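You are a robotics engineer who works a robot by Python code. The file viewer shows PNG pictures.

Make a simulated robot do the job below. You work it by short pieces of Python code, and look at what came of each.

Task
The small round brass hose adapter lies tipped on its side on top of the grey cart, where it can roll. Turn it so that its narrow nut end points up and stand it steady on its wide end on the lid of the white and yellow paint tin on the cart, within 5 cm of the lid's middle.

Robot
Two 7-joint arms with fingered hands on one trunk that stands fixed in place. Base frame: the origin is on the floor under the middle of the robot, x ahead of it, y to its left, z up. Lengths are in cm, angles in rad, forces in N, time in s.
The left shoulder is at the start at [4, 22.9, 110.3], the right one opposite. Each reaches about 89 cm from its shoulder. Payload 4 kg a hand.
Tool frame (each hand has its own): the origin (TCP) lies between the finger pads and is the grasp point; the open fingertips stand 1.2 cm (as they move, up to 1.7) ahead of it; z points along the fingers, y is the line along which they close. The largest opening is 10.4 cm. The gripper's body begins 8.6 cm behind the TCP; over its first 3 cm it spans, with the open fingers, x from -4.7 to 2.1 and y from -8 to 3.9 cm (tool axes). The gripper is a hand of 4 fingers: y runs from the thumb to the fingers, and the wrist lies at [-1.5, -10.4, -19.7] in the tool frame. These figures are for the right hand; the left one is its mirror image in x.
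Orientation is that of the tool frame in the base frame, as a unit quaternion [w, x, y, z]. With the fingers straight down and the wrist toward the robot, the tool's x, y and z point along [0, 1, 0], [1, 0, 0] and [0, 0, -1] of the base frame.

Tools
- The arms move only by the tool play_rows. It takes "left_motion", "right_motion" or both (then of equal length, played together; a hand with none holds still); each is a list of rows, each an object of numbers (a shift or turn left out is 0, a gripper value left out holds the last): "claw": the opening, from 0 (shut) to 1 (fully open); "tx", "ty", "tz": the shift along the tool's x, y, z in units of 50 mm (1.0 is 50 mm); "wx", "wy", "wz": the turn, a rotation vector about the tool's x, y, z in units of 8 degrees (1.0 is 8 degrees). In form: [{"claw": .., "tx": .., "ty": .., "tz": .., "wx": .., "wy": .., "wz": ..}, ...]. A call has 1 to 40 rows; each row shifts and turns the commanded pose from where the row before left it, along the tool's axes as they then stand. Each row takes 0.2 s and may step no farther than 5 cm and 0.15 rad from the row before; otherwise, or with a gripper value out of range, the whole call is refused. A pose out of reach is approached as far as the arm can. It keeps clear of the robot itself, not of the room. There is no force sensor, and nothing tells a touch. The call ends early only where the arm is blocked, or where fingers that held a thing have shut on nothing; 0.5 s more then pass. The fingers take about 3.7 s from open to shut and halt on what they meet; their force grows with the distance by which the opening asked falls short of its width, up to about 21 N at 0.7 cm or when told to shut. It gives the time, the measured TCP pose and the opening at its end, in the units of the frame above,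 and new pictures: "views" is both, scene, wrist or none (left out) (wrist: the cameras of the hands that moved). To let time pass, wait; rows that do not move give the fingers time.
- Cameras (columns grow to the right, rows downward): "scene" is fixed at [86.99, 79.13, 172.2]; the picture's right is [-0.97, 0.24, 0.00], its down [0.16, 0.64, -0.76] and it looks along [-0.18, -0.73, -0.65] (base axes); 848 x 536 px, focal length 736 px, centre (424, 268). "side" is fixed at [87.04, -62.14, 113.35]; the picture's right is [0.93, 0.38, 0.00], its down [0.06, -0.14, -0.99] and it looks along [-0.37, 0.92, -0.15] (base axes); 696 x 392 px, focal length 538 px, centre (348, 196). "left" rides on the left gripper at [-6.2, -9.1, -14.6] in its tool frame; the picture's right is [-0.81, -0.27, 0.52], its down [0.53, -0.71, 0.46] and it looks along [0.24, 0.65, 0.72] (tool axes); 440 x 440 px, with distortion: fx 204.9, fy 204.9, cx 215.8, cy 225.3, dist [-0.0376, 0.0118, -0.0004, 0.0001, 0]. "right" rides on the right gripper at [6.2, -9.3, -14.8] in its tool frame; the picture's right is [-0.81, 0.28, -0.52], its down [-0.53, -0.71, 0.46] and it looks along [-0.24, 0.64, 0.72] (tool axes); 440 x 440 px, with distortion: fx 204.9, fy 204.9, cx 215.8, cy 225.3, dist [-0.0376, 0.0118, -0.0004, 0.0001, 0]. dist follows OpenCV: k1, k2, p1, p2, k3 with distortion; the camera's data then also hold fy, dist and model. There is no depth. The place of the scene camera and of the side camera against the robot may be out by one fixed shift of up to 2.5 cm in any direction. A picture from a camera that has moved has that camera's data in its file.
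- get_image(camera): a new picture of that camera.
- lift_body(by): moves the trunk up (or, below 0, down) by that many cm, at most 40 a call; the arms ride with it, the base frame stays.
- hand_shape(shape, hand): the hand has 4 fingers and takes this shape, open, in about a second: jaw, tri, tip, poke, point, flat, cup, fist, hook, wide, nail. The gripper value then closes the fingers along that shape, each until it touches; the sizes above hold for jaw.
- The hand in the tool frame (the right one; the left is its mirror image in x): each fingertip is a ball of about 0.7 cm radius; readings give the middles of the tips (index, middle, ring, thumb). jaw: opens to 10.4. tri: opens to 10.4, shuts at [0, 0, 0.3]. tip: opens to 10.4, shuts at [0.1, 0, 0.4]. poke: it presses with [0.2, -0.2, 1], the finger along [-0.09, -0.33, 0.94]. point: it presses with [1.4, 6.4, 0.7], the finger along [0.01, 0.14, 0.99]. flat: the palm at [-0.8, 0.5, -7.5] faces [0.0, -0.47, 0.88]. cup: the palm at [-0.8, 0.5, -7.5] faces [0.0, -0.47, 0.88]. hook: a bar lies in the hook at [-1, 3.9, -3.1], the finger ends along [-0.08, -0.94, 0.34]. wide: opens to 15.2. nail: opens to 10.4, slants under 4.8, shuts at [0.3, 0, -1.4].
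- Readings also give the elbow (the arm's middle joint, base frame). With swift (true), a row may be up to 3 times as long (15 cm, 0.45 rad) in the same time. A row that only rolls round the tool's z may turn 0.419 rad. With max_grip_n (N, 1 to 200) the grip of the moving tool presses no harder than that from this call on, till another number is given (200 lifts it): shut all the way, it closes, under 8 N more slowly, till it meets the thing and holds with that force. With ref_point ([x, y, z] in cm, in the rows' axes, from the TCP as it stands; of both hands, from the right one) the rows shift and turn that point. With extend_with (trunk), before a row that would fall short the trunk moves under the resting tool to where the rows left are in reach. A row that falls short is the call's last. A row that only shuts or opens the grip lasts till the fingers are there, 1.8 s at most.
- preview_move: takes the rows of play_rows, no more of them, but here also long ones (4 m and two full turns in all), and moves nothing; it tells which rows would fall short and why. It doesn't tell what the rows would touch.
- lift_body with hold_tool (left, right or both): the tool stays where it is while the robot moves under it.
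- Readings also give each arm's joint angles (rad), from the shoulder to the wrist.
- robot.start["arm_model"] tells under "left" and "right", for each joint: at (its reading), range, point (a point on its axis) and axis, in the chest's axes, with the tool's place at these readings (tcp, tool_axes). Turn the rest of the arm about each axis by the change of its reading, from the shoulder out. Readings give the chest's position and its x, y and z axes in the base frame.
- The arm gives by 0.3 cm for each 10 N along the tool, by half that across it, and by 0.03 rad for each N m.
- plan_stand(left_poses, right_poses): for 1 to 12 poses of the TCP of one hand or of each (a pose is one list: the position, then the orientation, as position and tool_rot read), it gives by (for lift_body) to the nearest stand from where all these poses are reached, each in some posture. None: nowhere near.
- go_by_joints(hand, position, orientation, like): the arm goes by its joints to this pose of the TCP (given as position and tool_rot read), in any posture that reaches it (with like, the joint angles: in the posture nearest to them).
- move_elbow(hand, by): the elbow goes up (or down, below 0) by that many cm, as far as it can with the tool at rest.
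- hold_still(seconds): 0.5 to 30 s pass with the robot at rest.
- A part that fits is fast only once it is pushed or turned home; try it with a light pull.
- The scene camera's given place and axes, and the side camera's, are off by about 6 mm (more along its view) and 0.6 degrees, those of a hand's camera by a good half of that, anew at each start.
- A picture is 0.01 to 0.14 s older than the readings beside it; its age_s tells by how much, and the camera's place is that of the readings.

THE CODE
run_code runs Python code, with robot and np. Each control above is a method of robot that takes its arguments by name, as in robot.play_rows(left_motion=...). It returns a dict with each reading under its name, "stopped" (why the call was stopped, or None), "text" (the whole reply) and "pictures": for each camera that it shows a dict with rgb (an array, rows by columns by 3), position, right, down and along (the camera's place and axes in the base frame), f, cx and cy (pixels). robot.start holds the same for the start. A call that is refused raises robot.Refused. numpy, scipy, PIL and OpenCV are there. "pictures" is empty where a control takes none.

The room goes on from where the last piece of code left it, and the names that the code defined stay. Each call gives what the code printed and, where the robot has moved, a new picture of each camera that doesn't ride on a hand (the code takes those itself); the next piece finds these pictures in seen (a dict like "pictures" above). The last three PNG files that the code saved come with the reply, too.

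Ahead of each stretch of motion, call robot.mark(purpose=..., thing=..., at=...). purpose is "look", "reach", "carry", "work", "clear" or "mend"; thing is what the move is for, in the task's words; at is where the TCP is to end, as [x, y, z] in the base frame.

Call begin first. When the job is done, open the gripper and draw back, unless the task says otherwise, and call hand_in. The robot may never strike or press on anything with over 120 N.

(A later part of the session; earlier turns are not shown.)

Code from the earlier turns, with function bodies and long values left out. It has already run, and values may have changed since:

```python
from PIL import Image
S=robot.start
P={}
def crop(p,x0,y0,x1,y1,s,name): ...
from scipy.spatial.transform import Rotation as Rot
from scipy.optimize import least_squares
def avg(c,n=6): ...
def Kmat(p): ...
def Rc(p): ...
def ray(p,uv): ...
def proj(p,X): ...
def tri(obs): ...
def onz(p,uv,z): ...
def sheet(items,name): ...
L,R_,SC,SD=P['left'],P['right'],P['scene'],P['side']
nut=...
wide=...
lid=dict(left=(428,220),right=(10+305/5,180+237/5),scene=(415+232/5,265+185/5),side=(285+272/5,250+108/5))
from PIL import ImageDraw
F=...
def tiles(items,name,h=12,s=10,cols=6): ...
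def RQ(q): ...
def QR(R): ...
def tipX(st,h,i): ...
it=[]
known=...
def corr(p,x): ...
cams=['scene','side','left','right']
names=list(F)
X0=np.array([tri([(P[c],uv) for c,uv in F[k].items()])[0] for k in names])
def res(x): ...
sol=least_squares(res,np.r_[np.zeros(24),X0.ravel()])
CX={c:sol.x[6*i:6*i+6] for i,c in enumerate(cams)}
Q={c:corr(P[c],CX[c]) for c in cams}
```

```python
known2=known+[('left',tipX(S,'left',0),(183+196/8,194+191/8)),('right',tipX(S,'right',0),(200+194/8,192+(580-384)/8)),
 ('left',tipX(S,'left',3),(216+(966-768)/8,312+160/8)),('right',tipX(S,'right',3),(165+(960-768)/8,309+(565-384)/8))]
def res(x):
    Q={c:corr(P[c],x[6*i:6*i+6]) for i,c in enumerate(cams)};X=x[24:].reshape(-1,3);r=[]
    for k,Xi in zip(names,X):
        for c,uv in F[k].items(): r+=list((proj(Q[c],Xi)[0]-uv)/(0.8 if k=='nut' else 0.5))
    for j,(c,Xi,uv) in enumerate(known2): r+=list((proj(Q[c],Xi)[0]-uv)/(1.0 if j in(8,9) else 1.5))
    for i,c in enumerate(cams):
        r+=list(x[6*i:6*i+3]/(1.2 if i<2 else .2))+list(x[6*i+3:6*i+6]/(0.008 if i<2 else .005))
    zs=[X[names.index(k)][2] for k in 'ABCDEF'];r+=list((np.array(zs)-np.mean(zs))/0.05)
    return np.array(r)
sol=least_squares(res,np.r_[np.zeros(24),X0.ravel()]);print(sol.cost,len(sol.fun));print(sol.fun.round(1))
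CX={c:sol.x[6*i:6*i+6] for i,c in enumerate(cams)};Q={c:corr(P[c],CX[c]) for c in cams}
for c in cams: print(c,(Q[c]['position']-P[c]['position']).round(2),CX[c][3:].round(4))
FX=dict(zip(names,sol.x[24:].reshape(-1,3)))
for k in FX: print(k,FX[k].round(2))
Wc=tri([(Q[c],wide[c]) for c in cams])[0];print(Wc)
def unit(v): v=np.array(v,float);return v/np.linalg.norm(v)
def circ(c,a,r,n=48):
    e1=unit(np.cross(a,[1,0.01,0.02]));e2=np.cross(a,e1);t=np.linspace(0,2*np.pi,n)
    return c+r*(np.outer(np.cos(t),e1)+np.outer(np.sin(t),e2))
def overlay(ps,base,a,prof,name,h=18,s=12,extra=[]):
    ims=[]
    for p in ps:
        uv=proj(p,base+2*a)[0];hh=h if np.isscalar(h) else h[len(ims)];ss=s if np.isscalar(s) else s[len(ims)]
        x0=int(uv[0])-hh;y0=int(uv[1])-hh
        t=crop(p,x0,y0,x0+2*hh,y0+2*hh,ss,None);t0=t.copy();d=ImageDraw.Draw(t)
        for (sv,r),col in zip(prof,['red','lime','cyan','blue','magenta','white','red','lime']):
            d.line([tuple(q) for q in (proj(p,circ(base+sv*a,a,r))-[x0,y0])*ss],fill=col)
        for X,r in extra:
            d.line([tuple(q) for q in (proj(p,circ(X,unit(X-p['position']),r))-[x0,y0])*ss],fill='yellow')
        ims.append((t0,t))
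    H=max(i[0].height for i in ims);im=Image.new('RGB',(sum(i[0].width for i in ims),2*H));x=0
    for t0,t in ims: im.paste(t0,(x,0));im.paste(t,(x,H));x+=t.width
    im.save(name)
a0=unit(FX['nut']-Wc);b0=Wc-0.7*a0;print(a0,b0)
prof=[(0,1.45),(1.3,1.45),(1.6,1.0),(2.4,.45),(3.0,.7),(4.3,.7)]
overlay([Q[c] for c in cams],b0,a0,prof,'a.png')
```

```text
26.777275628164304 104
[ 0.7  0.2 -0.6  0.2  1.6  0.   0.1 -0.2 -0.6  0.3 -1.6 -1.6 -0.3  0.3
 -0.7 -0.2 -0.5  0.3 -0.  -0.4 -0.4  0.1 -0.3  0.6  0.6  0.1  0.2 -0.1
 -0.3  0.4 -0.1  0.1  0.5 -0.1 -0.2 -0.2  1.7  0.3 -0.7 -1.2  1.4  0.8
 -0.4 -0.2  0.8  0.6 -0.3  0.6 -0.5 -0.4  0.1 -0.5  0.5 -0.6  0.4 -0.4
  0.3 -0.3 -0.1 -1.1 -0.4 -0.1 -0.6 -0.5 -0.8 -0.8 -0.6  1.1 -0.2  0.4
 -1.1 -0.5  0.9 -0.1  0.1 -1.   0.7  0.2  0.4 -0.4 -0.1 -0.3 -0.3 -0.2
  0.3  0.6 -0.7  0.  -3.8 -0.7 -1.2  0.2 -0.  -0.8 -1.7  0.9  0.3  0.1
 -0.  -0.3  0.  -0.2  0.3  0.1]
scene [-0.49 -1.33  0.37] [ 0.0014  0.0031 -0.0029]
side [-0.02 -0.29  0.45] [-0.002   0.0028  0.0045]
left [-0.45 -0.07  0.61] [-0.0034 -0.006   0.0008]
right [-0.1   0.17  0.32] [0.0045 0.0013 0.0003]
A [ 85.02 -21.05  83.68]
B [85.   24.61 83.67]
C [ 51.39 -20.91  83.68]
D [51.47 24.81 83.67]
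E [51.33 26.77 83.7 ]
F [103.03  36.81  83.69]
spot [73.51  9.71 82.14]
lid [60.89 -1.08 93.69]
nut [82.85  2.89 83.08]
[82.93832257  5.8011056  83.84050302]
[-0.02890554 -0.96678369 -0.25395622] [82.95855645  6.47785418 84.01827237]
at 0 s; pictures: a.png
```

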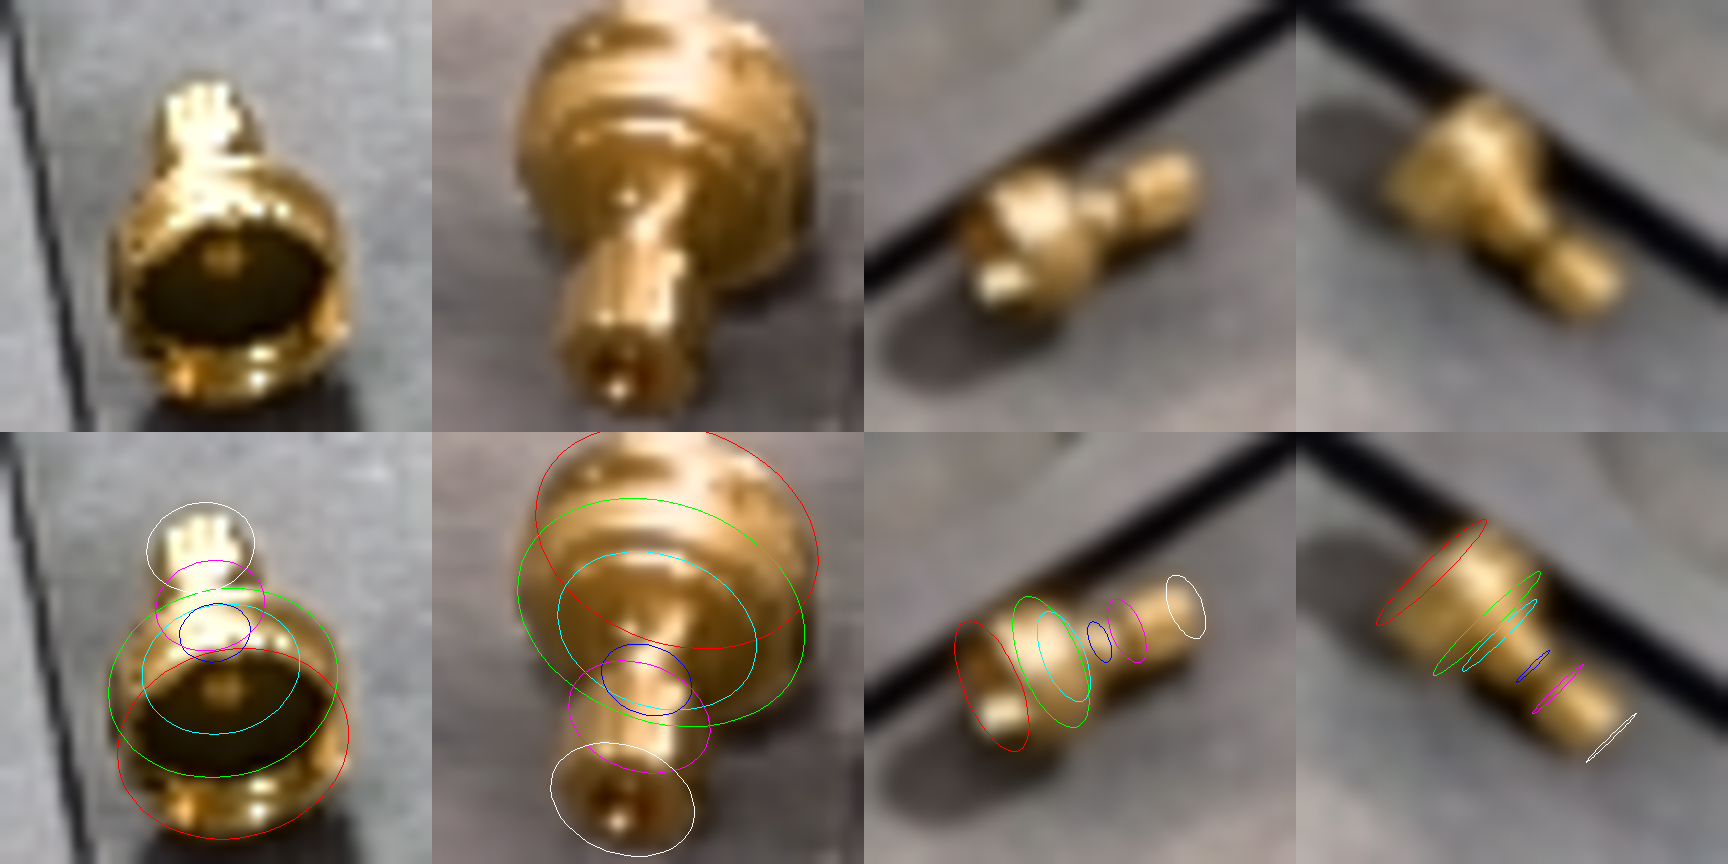

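```python
AM=S['arm_model']
def fk(h,q,chest=None,axes=None):
    m=AM[h];chest=np.array(S['chest position'] if chest is None else chest,float);A=np.array(S['chest axes'] if axes is None else axes).T
    Rm=A.copy();t=chest.copy();pts=[];ax=[]
    for i in range(7):
        p=np.array(m['point'][i]);a=unit(m['axis'][i])
        pts.append(Rm@p+t);ax.append(Rm@a)
        Ri=Rot.from_rotvec(a*(q[i]-m['at'][i])).as_matrix()
        t=t+Rm@(p-Ri@p);Rm=Rm@Ri
    return Rm@np.array(m['tcp'])+t,Rm@np.array(m['tool_axes']).T,np.array(pts),np.array(ax)
for h in ['left','right']:
    p,Rm,pts,ax=fk(h,S[h+'_joint angles']);print(h,p.round(2),S[h+'_position']);print(Rm.round(3));print(pts.round(1))
    print(np.linalg.norm(pts[3]-pts[1]),np.linalg.norm(pts[5]-pts[3]))
    for e in [0.035,.1,.2,.3,.5]:
        q=list(S[h+'_joint angles']);q[3]=e;pp=fk(h,q)[2];print(e,np.linalg.norm(pp[5]-pp[1]).round(2),end='; ')
def drawS(p,sph,box,s,name=None):
    t=crop(p,*box,s,None);d=ImageDraw.Draw(t)
    for X,r in sph:
        d.line([tuple(q) for q in (proj(p,circ(X,unit(X-p['position']),r))-box[:2])*s],fill='red')
    if name:t.save(name)
    return t
sph=[]
for h in ['left','right']:
    p,Rm,pts,ax=fk(h,S[h+'_joint angles']);T=np.array(S[h+'_position']);Rt=RQ(S[h+'_tool_rot']);m=np.array([1 if h=='right' else -1,1,1])
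    W=T+Rt@(m*[-1.5,-10.4,-19.7]);sph+=[(W,3.5),(W+4*ax[5],1),(W-4*ax[5],1),(T+Rt@(m*[6.2,-9.3,-14.8]),1.5),(W-7*ax[6]*(-m[0]),3.5)]
drawS(Q['scene'],sph,(390,0,800,360),3,'a.png');drawS(Q['side'],sph,(120,0,460,190),4,'b.png')
```

```text
left [ 58.82  23.18 114.42] [60.27, 23.19, 113.55]
[[-0.003  1.     0.012]
 [ 1.     0.003  0.003]
 [ 0.003  0.012 -1.   ]]
[[  4.1  15.9 110.4]
 [  4.1  23.  110.4]
 [ 11.7  29.8 111.5]
 [ 31.   44.  115.7]
 [ 38.1  39.1 121.8]
 [ 48.1  24.6 134. ]
 [ 51.5  24.6 129.7]]
34.585142339003525 31.69359658990624
0.035 66.09; 0.1 66.22; 0.2 66.28; 0.3 66.17; 0.5 65.46; right [ 56.67 -16.58 110.13] [58.17, -16.63, 109.23]
[[-0.002  1.     0.013]
 [ 1.     0.002 -0.003]
 [-0.003  0.013 -1.   ]]
[[  4.1 -15.7 110.4]
 [  4.1 -22.8 110.4]
 [ 12.3 -29.1 110.7]
 [ 33.  -41.6 113. ]
 [ 39.  -35.  118.6]
 [ 46.  -18.1 129.7]
 [ 49.3 -18.1 125.4]]
34.58102326426418 31.693284530063853
0.035 66.09; 0.1 66.22; 0.2 66.27; 0.3 66.16; 0.5 65.45;
at 0 s; pictures: a.png, b.png
```

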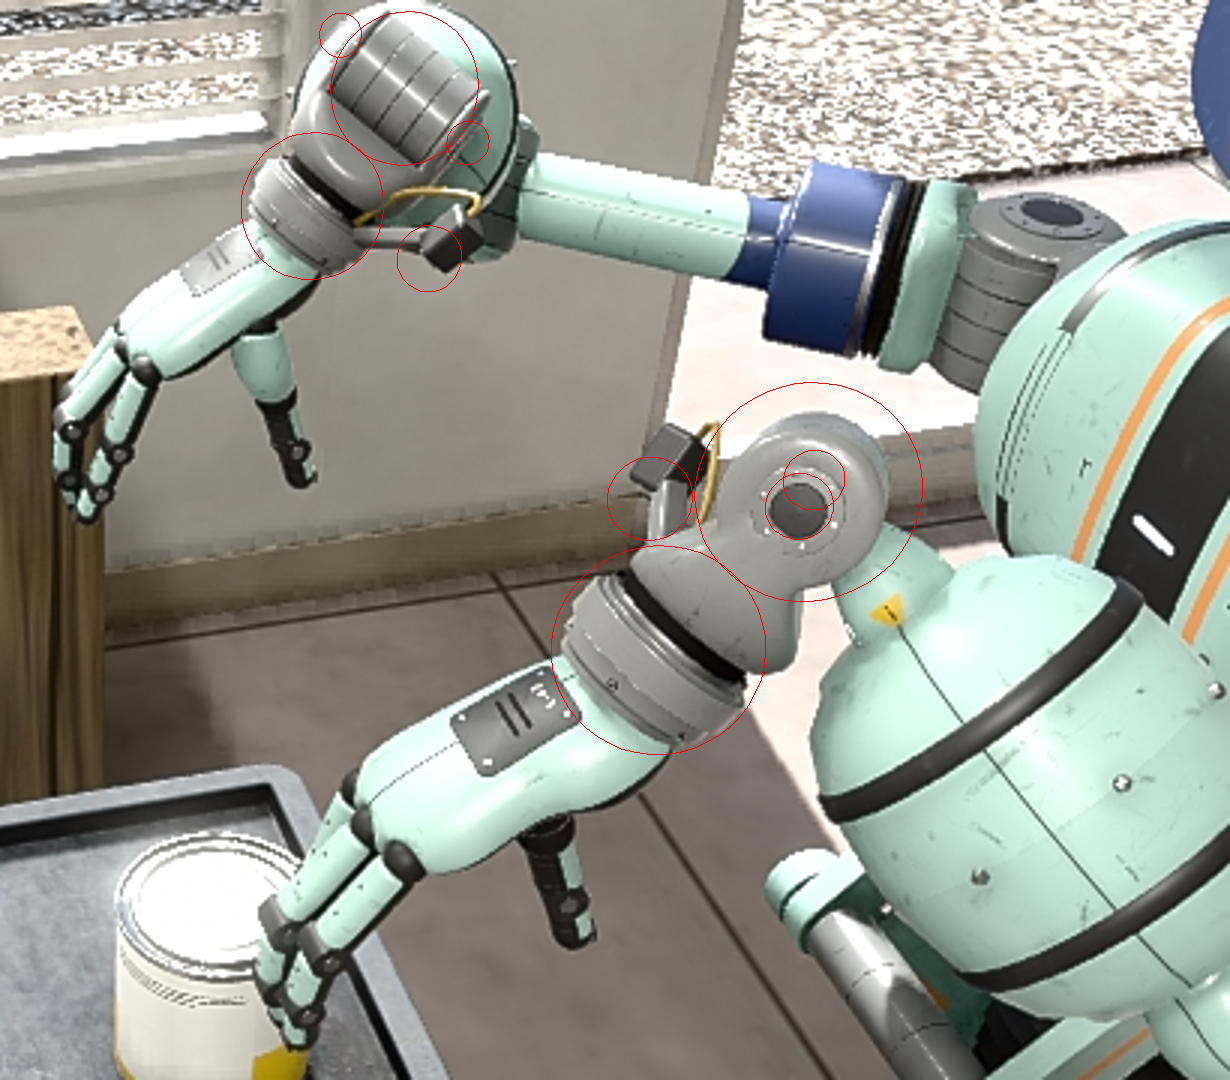

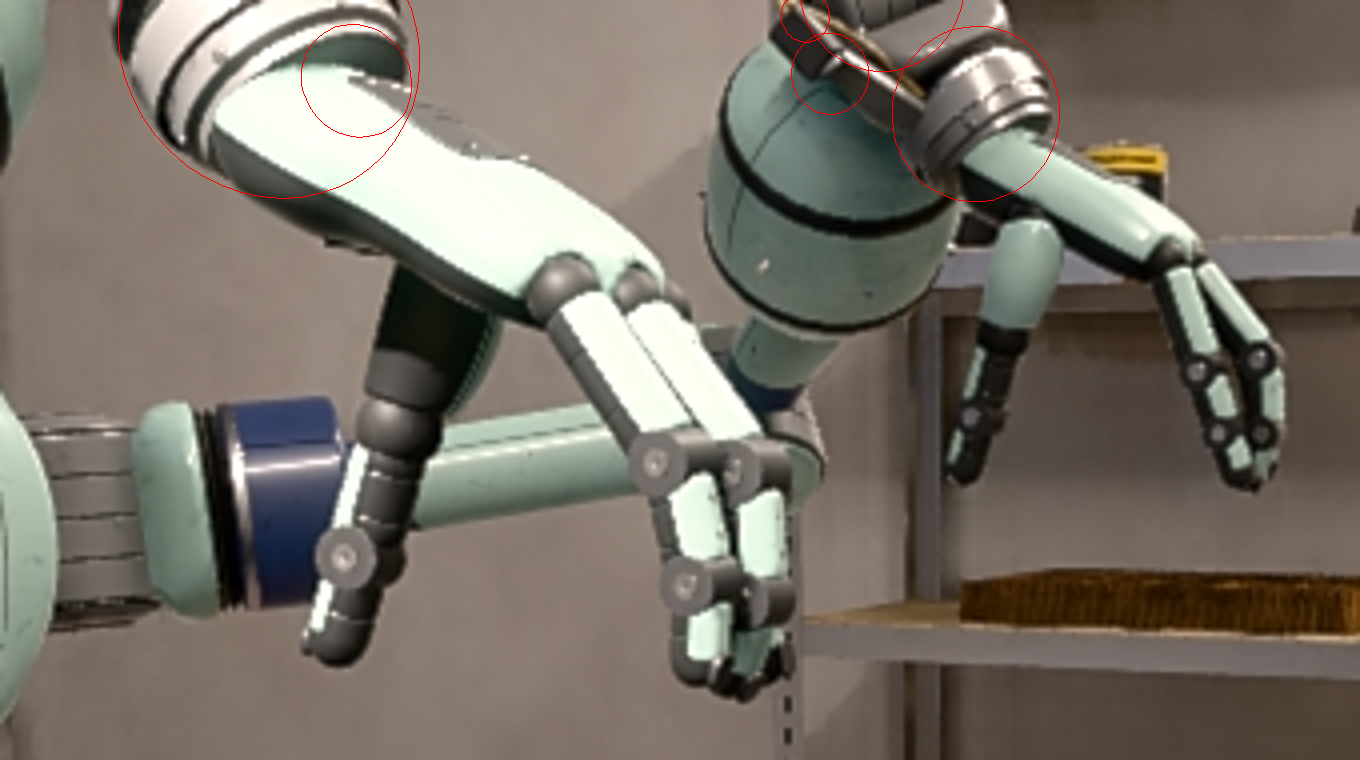

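```python
from scipy.spatial.transform import Slerp
LID=FX['lid'].copy()
def graspR(a,phi,th):
    ex=unit(np.cross([0,0,1],a));n0=np.cross(a,ex);phi,th=np.radians([phi,th])
    p=np.cos(phi)*ex+np.sin(phi)*n0;n=-np.sin(phi)*ex+np.cos(phi)*n0
    z=-(np.cos(th)*a+np.sin(th)*n);return np.array([np.cross(p,z),p,z]).T
def dtin(X):
    r=np.hypot(X[0]-LID[0],X[1]-LID[1])-5.4;dz=X[2]-(LID[2]+0.2);return np.hypot(max(r,0),max(dz,0))
def handsph(h,T,Rt):
    m=np.array([1 if h=='right' else -1,1,1])
    L=[('wrist',[-1.5,-10.4,-19.7],4.3),('flange',[-1.5,-6.1,-14.2],3.7),('cam',[6.6,-10.2,-15.8],2.0),('ringMCP',[-3.5,3,-6.5],1.2),('palm',[-2.5,-2,-10],2.4),('ringPIP',[-3.3,1.2,-2.6],1.0)]
    return [(n,T+Rt@(m*np.array(x)),r) for n,x,r in L]
def rows_from(p0,R0,poses,claws=None):
    rows=[];p,Rm=np.array(p0,float),R0
    for i,(pn,Rn) in enumerate(poses):
        t=Rm.T@(pn-p)/5;w=Rot.from_matrix(Rm.T@Rn).as_rotvec()/np.radians(8)
        r=dict(zip(['tx','ty','tz','wx','wy','wz'],map(float,np.r_[t,w])))
        if claws is not None and claws[i] is not None: r['claw']=float(claws[i])
        rows.append(r);p,Rm=pn,Rn
    return rows
def pose(st,h): return np.array(st[h+'_position'],float),RQ(st[h+'_tool_rot'])
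G=b0+0.75*a0
for th in [105,115,120,125,135]:
    Rg=graspR(a0,19,th);T=G-0.6*Rg[:,2]
    print(th,[(n,X.round(1).tolist(),round(dtin(X)-r,1)) for n,X,r in handsph('left',T,Rg)[:3]])
Rg=graspR(a0,19,122);T=G-0.6*Rg[:,2]
r=robot.preview_move(left_motion=rows_from(*pose(S,'left'),[(T+[-1.5,1,6],Rg),(T,Rg)]));print(r)
print(robot.plan_stand(left_poses=[list(T)+QR(Rg)])['text'])
```

```text
105 [('wrist', [66.9, 9.0, 99.8], np.float64(4.4)), ('flange', [72.7, 8.3, 96.0], np.float64(6.2)), ('cam', [67.4, 0.8, 96.1], np.float64(0.6))]
115 [('wrist', [67.5, 12.4, 99.3], np.float64(6.8)), ('flange', [73.2, 10.8, 95.5], np.float64(8.1)), ('cam', [67.5, 3.7, 97.0], np.float64(2.2))]
120 [('wrist', [67.9, 14.1, 98.9], np.float64(8.0)), ('flange', [73.4, 12.1, 95.2], np.float64(9.1)), ('cam', [67.6, 5.3, 97.3], np.float64(3.1))]
125 [('wrist', [68.3, 15.7, 98.2], np.float64(9.4)), ('flange', [73.7, 13.2, 94.7], np.float64(10.1)), ('cam', [67.7, 6.8, 97.4], np.float64(4.1))]
135 [('wrist', [69.2, 18.7, 96.6], np.float64(12.0)), ('flange', [74.4, 15.4, 93.4], np.float64(12.2)), ('cam', [68.1, 9.8, 97.2], np.float64(6.4))]
{'stopped': None, 'text': 'every row is in reach\nleft fingertips at the last pose, as now bent (base frame): [[88.1, 4.5, 86.2], [88.5, 6.1, 85.7], [88.9, 7.8, 85.6], [77.1, 6.4, 82.4]]', 'every row is in reach': '', 'left fingertips at the last pose, as now bent (base frame)': [[88.1, 4.5, 86.2], [88.5, 6.1, 85.7], [88.9, 7.8, 85.6], [77.1, 6.4, 82.4]], 'pictures': {}}
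by: None
at 0 s; pictures: scene, side
```

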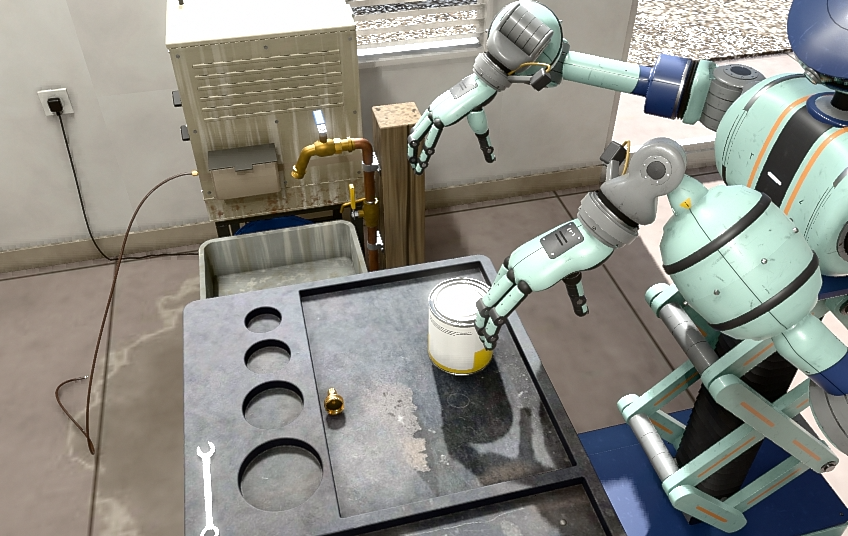

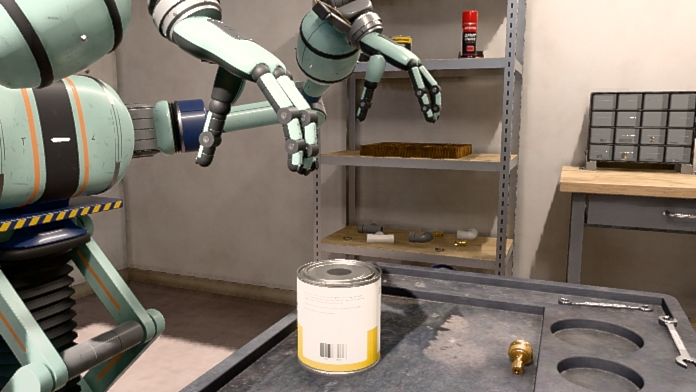

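```python
for dx in [0,0.5,1,1.5,2,3]:
    r=robot.preview_move(left_motion=rows_from(*pose(S,'left'),[(T+[-1.5,1,6],Rg),(T+[dx,0,0],Rg)]));print(dx,r['text'].split('\nleft fing')[0])
for dx in [-1,-2,-3,-5]: print(dx,robot.plan_stand(left_poses=[list(T+[dx,0,0])+QR(Rg)])['text'])
CH=np.array([3.0,0.06,110.25]);CA=Rot.from_rotvec([0,0.0268,0]).as_matrix().T
for h in ['left','right']: print(fk(h,S[h+'_joint angles'],CH,CA)[0].round(2))
def ik(h,q,T,Rt):
    q=np.array(q,float)
    for it in range(40):
        p,Rm,pts,ax=fk(h,q,CH,CA)
        e=np.r_[(T-p)/20,Rot.from_matrix(Rt@Rm.T).as_rotvec()]
        if np.linalg.norm(e)<1e-4:break
        J=np.vstack([np.cross(ax,p-pts).T/20,ax.T]);q+=J.T@np.linalg.solve(J@J.T+1e-4*np.eye(6),e)
    return q,pts
def seg(A,B,n):
    sl=Slerp([0,1],Rot.from_matrix([A[1],B[1]]));u=np.arange(1,n+1)/n;u=0.5-0.5*np.cos(np.pi*u)
    return [(A[0]+(B[0]-A[0])*t,sl(min(t,1)).as_matrix()) for t in u]
def sim(h,q,path,every=3):
    for i,(T_,R__) in enumerate(path):
        q,pts=ik(h,q,T_,R__);fa=pts[5]+12*unit(pts[3]-pts[5])
        if i%every==every-1: print(i,T_.round(1),q.round(2),'elb',pts[3].round(0),'W',pts[5].round(0),'tin',round(min([dtin(fa)-6.8]+[dtin(X)-r for n,X,r in handsph(h,T_,R__)]),1))
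    return q
pre=(T-6*Rg[:,2],Rg)
path=seg(pose(S,'left'),pre,15)+seg(pre,(T,Rg),6)
Rx=Rot.from_rotvec([-np.radians(68),0,0]).as_matrix()
H=(np.array([66,3,105.]),Rx@Rg);print(Rx@a0)
path+=seg((T,Rg),(T+[-2,2,9],Rg),6)+seg((T+[-2,2,9],Rg),H,15)
sim('left',S['left_joint angles'],path)
```

```text
0 every row is in reach
0.5 every row is in reach
1 every row is in reach
1.5 left hand would fall short: row 2 (row 2: the arm is stretched; short by 1.0 cm and 0.0 rad; the last pose is in reach with the trunk moved by -5.0 cm; with extend_with the robot looks for a place from which the rows are in reach)
2 left hand would fall short: row 2 (row 2: the arm is stretched; short by 1.6 cm and 0.0 rad; the last pose is in reach with the trunk moved by -10.0 cm; with extend_with the robot looks for a place from which the rows are in reach)
3 left hand would fall short: row 2 (row 2: the arm is stretched; short by 2.8 cm and 0.0 rad; no clear posture reaches the last pose from here; with extend_with the robot looks for a place from which the rows are in reach)
-1 by: None
-2 by: -10.0
-3 by: -10.0
-5 by: -10.0
[ 60.3   23.17 113.57]
[ 58.09 -16.6  109.31]
[-0.02890554 -0.59762765  0.80125256]
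2 [ 62.3  21.7 111.3] [ 1.66  0.72 -1.06  1.61  1.15 -1.65  0.77] elb [ 33.  44. 114.] W [ 51.  24. 131.] tin 27.9
5 [ 67.5  17.9 105.4] [ 1.53  0.65 -1.08  1.55  1.04 -1.41  0.78] elb [ 35.  42. 110.] W [ 55.  22. 124.] tin 22.0
8 [74.  13.1 98. ] [ 1.39  0.53 -1.11  1.36  0.93 -1.1   0.75] elb [ 36.  38. 106.] W [ 60.  20. 115.] tin 17.5
11 [79.2  9.3 92.1] [ 1.31  0.38 -1.12  1.1   0.89 -0.82  0.65] elb [ 38.  33. 103.] W [ 65.  17. 107.] tin 10.6
14 [81.2  7.8 89.8] [ 1.29  0.31 -1.12  0.95  0.92 -0.7   0.58] elb [ 38.  31. 102.] W [ 66.  17. 104.] tin 8.1
17 [82.   6.9 87.1] [ 1.27  0.25 -1.13  0.84  0.93 -0.63  0.53] elb [ 38.  29. 101.] W [ 67.  16. 101.] tin 5.6
20 [82.8  5.9 84.4] [ 1.26  0.18 -1.13  0.7   0.97 -0.56  0.45] elb [ 38.  26. 100.] W [68. 15. 99.] tin 3.5
23 [81.8  6.9 88.9] [ 1.29  0.27 -1.12  0.88  0.93 -0.67  0.55] elb [ 38.  29. 102.] W [ 67.  16. 103.] tin 7.1
26 [80.8  7.9 93.4] [ 1.33  0.33 -1.11  1.    0.93 -0.77  0.6 ] elb [ 38.  32. 103.] W [ 66.  17. 108.] tin 11.3
29 [79.4  7.5 94.5] [ 1.29  0.38 -1.07  1.11  0.95 -0.75  0.67] elb [ 37.  33. 102.] W [ 65.  18. 108.] tin 12.4
32 [75.7  6.2 97.4] [ 1.17  0.49 -0.96  1.34  0.97 -0.67  0.88] elb [35. 37. 99.] W [ 61.  20. 107.] tin 13.1
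35 [ 71.1   4.7 101. ] [ 0.99  0.54 -0.8   1.57  0.91 -0.54  1.15] elb [32. 39. 95.] W [ 56.  21. 105.] tin 10.2
38 [ 67.4   3.5 103.9] [ 0.8   0.49 -0.63  1.72  0.78 -0.46  1.37] elb [29. 38. 90.] W [ 53.  20. 103.] tin 8.4
41 [ 66.   3. 105.] [ 0.73  0.44 -0.56  1.77  0.72 -0.44  1.44] elb [28. 36. 88.] W [ 51.  20. 102.] tin 8.3
at 0 s; pictures: scene, side
```

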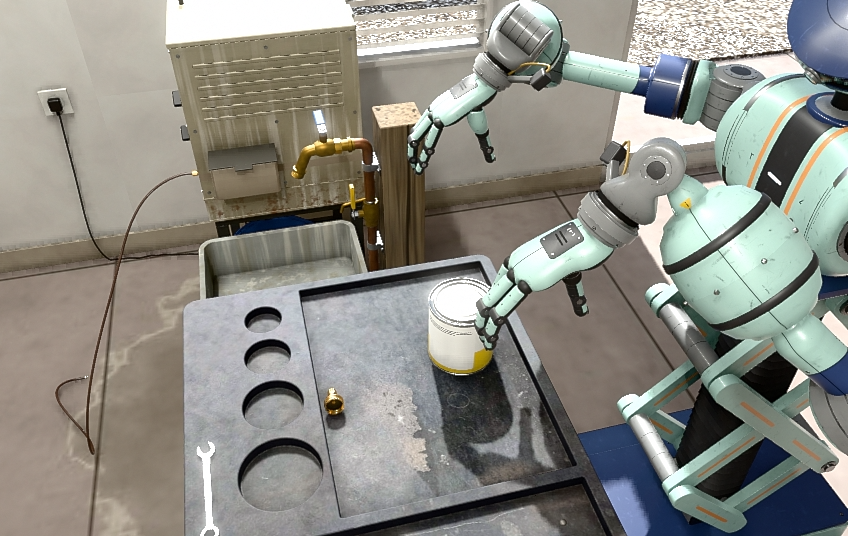

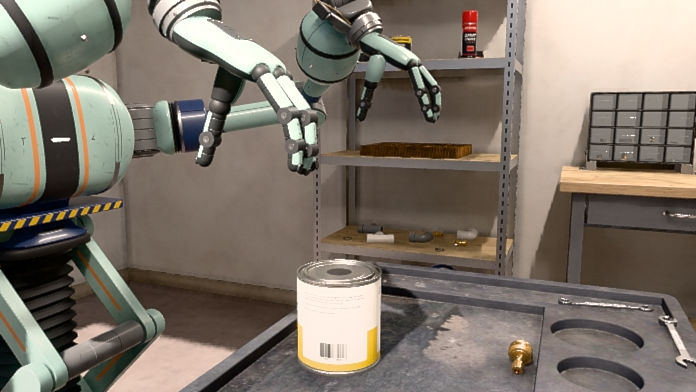

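```python
print(tri([(Q['scene'],(397,114)),(Q['right'],(348,358))]))
for th,phi in [(122,19),(122,21),(128,20),(135,20)]:
    Rg_=graspR(a0,phi,th);T_=G-0.6*Rg_[:,2];W=handsph('left',T_,Rg_)[0][1]
    print(th,phi,[np.linalg.norm(W-[5.5,22.9,z]).round(2) for z in (110.3,105,102.3,100)],[(n,X.round(1).tolist()) for n,X,r in handsph('left',T_,Rg_)[3:]])
```

```text
(array([ 60.65280881, -48.83982364, 100.82946552]), [array([-0.3, -1.4]), array([-1.8, -0.2])])
122 19 [np.float64(64.12), np.float64(63.37), np.float64(63.16), np.float64(63.06)] [('ringMCP', [84.6, 11.0, 90.3]), ('palm', [78.7, 11.7, 92.2]), ('ringPIP', [83.9, 9.7, 86.2])]
122 21 [np.float64(63.8), np.float64(63.0), np.float64(62.76), np.float64(62.65)] [('ringMCP', [84.4, 11.0, 90.3]), ('palm', [78.5, 11.7, 92.0]), ('ringPIP', [83.8, 9.7, 86.3])]
128 20 [np.float64(64.4), np.float64(63.57), np.float64(63.31), np.float64(63.18)] [('ringMCP', [84.8, 11.5, 89.8]), ('palm', [78.9, 12.6, 91.5]), ('ringPIP', [84.0, 9.9, 85.8])]
135 20 [np.float64(65.14), np.float64(64.21), np.float64(63.91), np.float64(63.74)] [('ringMCP', [85.1, 12.1, 89.0]), ('palm', [79.3, 13.6, 90.7]), ('ringPIP', [84.2, 10.1, 85.3])]
at 0 s; pictures: none, as the robot has not moved
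```

```python
Rg=graspR(a0,20,120);T=G-0.6*Rg[:,2]
robot.mark(purpose='reach',thing='brass hose adapter',at=[float(x) for x in T])
st=robot.lift_body(by=-7)
st=robot.hand_shape(shape='tip',hand='left');print(st['text'])
V=[]
def snap(st,cs):
    d={c:avg(c,4) for c in cs};V.append((st,d));return d
snap(st,cams)
pre=(T-5*Rg[:,2],Rg)
n=13;path=seg(pose(st,'left'),pre,n)
rows=rows_from(*pose(st,'left'),path,np.linspace(1,0.45,n+1)[1:])
print(robot.preview_move(left_motion=rows)['text'])
st=robot.play_rows(left_motion=rows);print(st['text']);print(pre[0],QR(Rg))
d=snap(st,cams)
sheet([(d['left'],110,140,330,360,4),(d['right'],0,40,220,260,4)],'a.png');crop(d['side'],380,220,620,392,6,'b.png')
```

```text
clock: 2.4
left_position: [60.26, 23.09, 106.63]
left_tool_rot: [-0.002, 0.706, 0.708, 0.001]
left_width: 10.19
left_shape: tip
left_fingertips: [[0.01, 5.59, 0.34], [0.87, -0.33, -4.29], [2.52, -0.62, -5.06], [0.01, -5.87, 0.2]]
left_joint angles: [1.716, 0.73, -1.056, 1.613, 1.196, -1.733, 0.754]
left_elbow: [30.66, 44.14, 108.57]
right_position: [58.18, -16.71, 102.33]
right_tool_rot: [0.001, 0.707, 0.707, -0.002]
right_width: 10.39
right_shape: jaw
right_fingertips: [[0.6, 5.83, 0.25], [-1.1, 5.87, 0.39], [-2.74, 5.9, -0.01], [0.0, -5.93, 0.26]]
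right_joint angles: [1.609, 0.653, -1.031, 1.773, -2.026, 1.78, -2.203]
right_elbow: [32.77, -41.45, 105.75]
trunk travel left (down, up): [-23.9, 26.8]
chest position: [1.42, 0.05, 103.25]
chest axes: [[0.9999, 0.0003, -0.0138], [-0.0003, 1.0, 0.0], [0.0138, 0.0, 0.9999]]
every row is in reach
left fingertips at the last pose, as now bent (base frame): [[86.5, 6.5, 90.6], [79.9, 9.4, 92.7], [79.6, 11.1, 92.8], [75.7, 7.9, 86.9]]
clock: 6.1
left_position: [81.36, 7.22, 89.06]
left_tool_rot: [0.209, 0.748, 0.63, 0.015]
left_width: 4.52
left_shape: tip
left_fingertips: [[0.02, 2.94, 0.43], [1.0, -0.42, -4.67], [2.47, -0.66, -5.49], [0.01, -3.13, 0.31]]
left_joint angles: [1.377, 0.3, -1.1, 0.972, 0.915, -0.798, 0.581]
left_elbow: [37.55, 30.41, 98.16]
right_position: [58.17, -16.71, 102.32]
right_tool_rot: [0.001, 0.707, 0.707, -0.001]
right_width: 10.39
right_shape: jaw
right_fingertips: [[0.6, 5.83, 0.25], [-1.1, 5.87, 0.39], [-2.74, 5.9, -0.01], [0.0, -5.93, 0.26]]
right_joint angles: [1.609, 0.653, -1.031, 1.775, -2.026, 1.778, -2.203]
right_elbow: [32.77, -41.45, 105.75]
left joints allow a turn about the tool's z of: [0.524, -1.047]
trunk travel left (down, up): [-23.9, 26.8]
chest position: [1.43, 0.05, 103.27]
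chest axes: [[0.9999, 0.0001, -0.0138], [-0.0001, 1.0, 0.0], [0.0138, 0.0, 0.9999]]
[81.3252565   7.35250245 88.94674289] [0.20647892163713863, 0.7464132432507325, 0.6323885500069539, 0.017845084465747767]
at 6 s; pictures: scene, side, a.png, b.png
```

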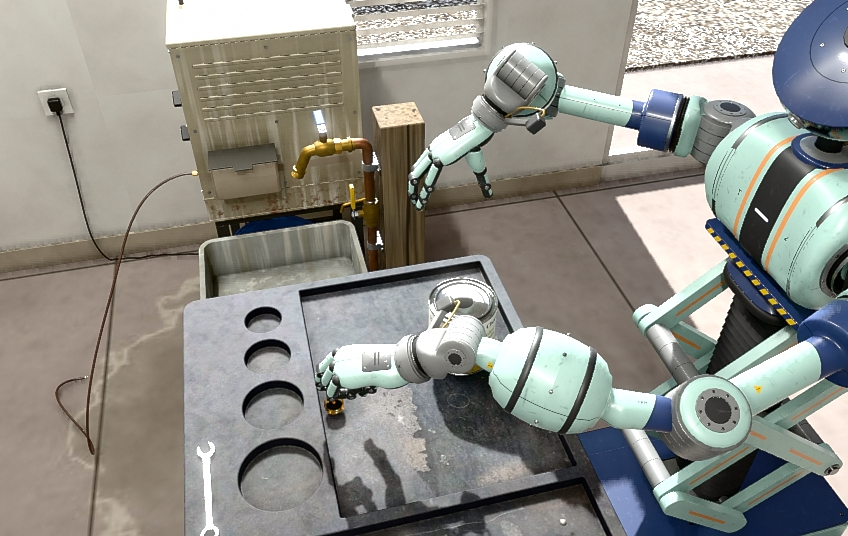

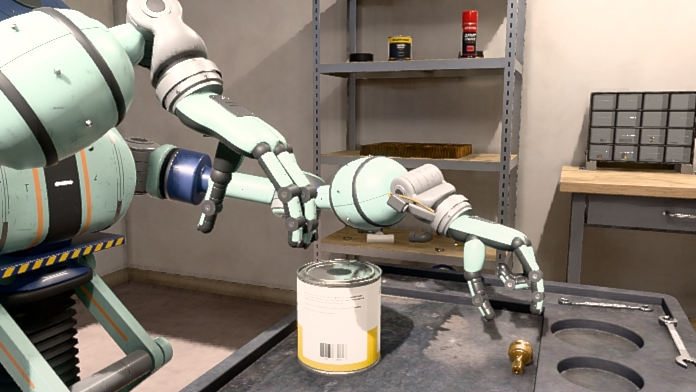

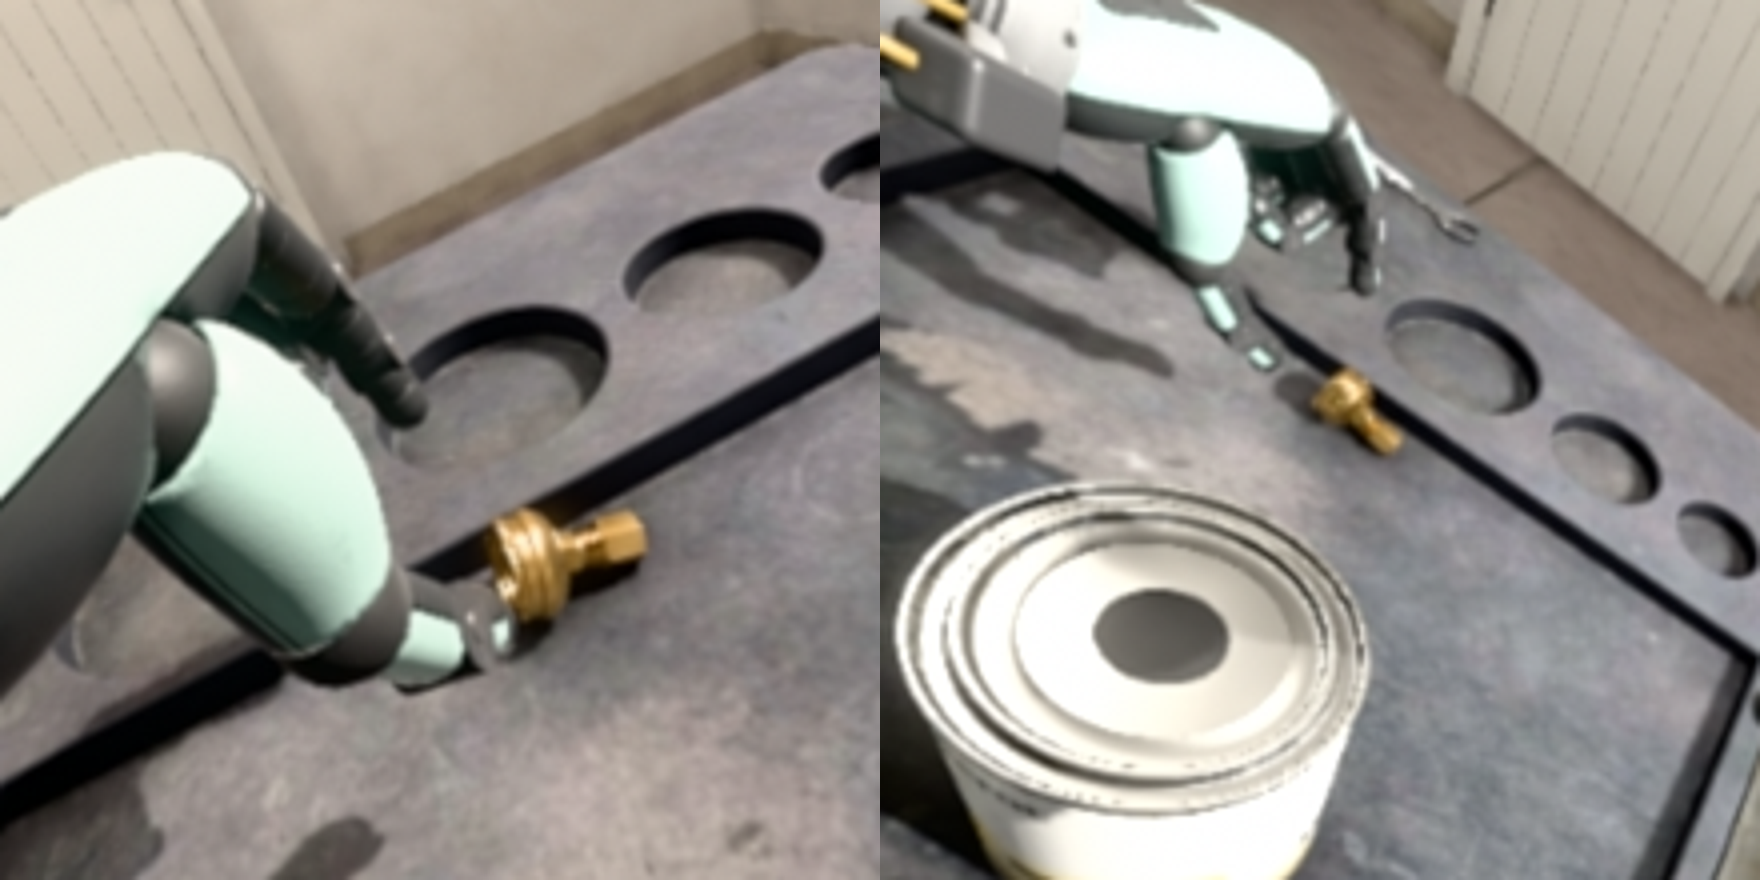

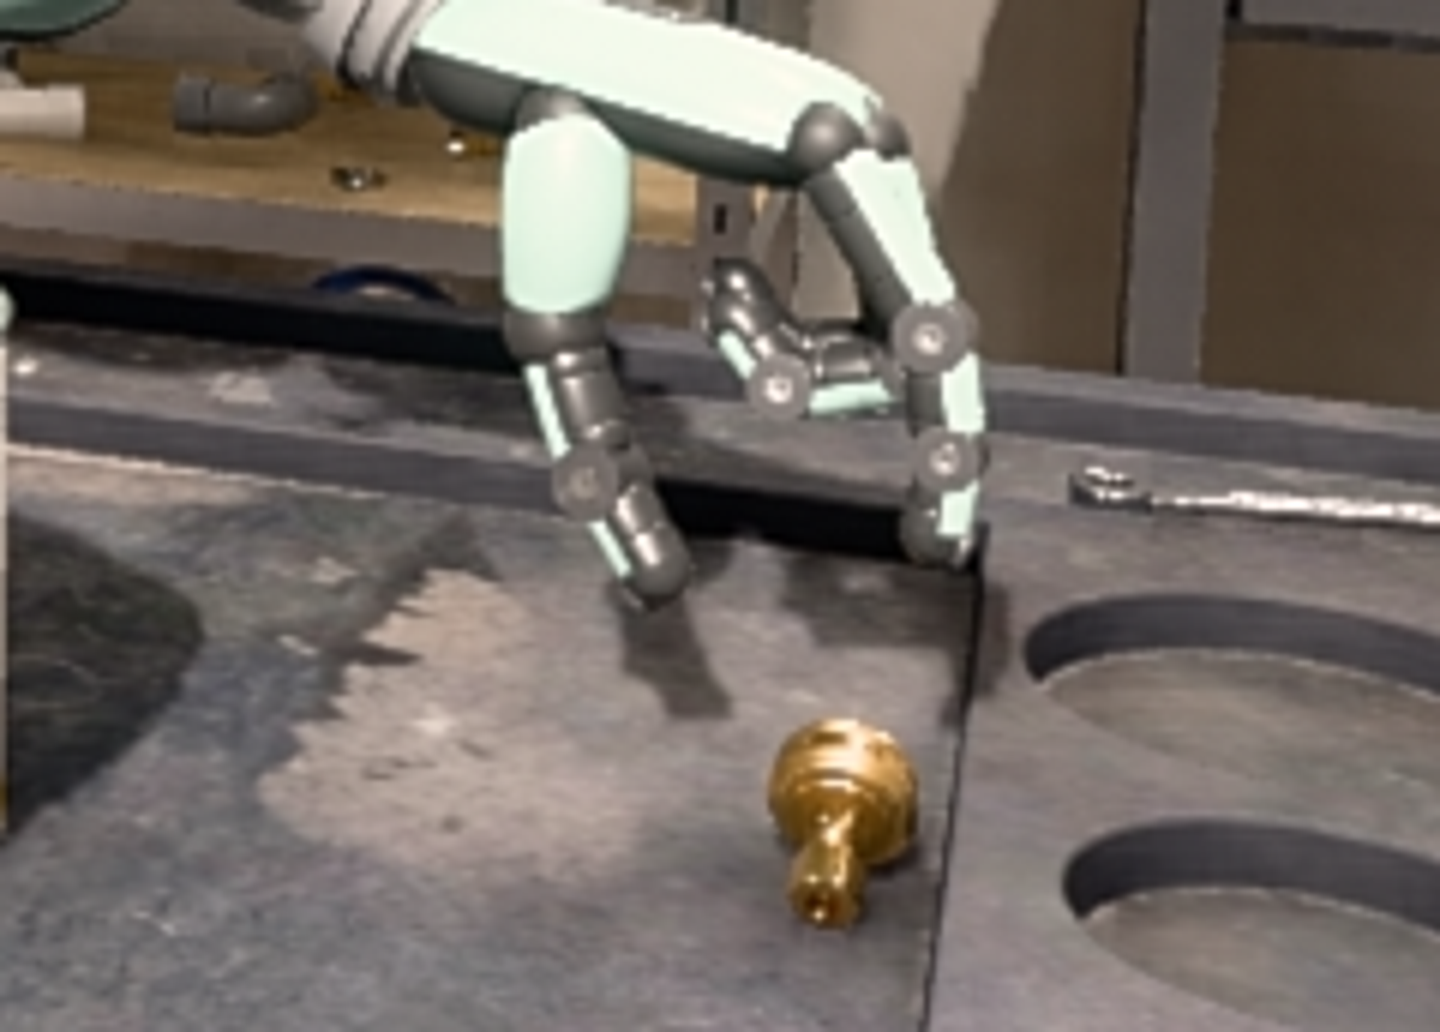

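```python
D={c:corr(d[c],CX[c]) for c in cams}
ex_=[(tipX(st,'left',i),0.72) for i in (0,3)]
overlay([D['left'],D['right'],D['side']],b0,a0,prof,'a.png',h=[50,50,60],s=[6,6,5],extra=ex_)
overlay([D['left'],d['left'],D['right']],b0,a0,prof,'b.png',h=[28,28,20],s=[10,10,14])
tiles([(D[c],proj(D[c],FX[k])[0],k+c) for c in ['left','right'] for k in ['A','B','spot','lid','C','F'] if np.all(np.abs(proj(D[c],FX[k])[0]-220)<215)],'c.png')
```

```text
at 6 s; pictures: a.png, b.png, c.png
```

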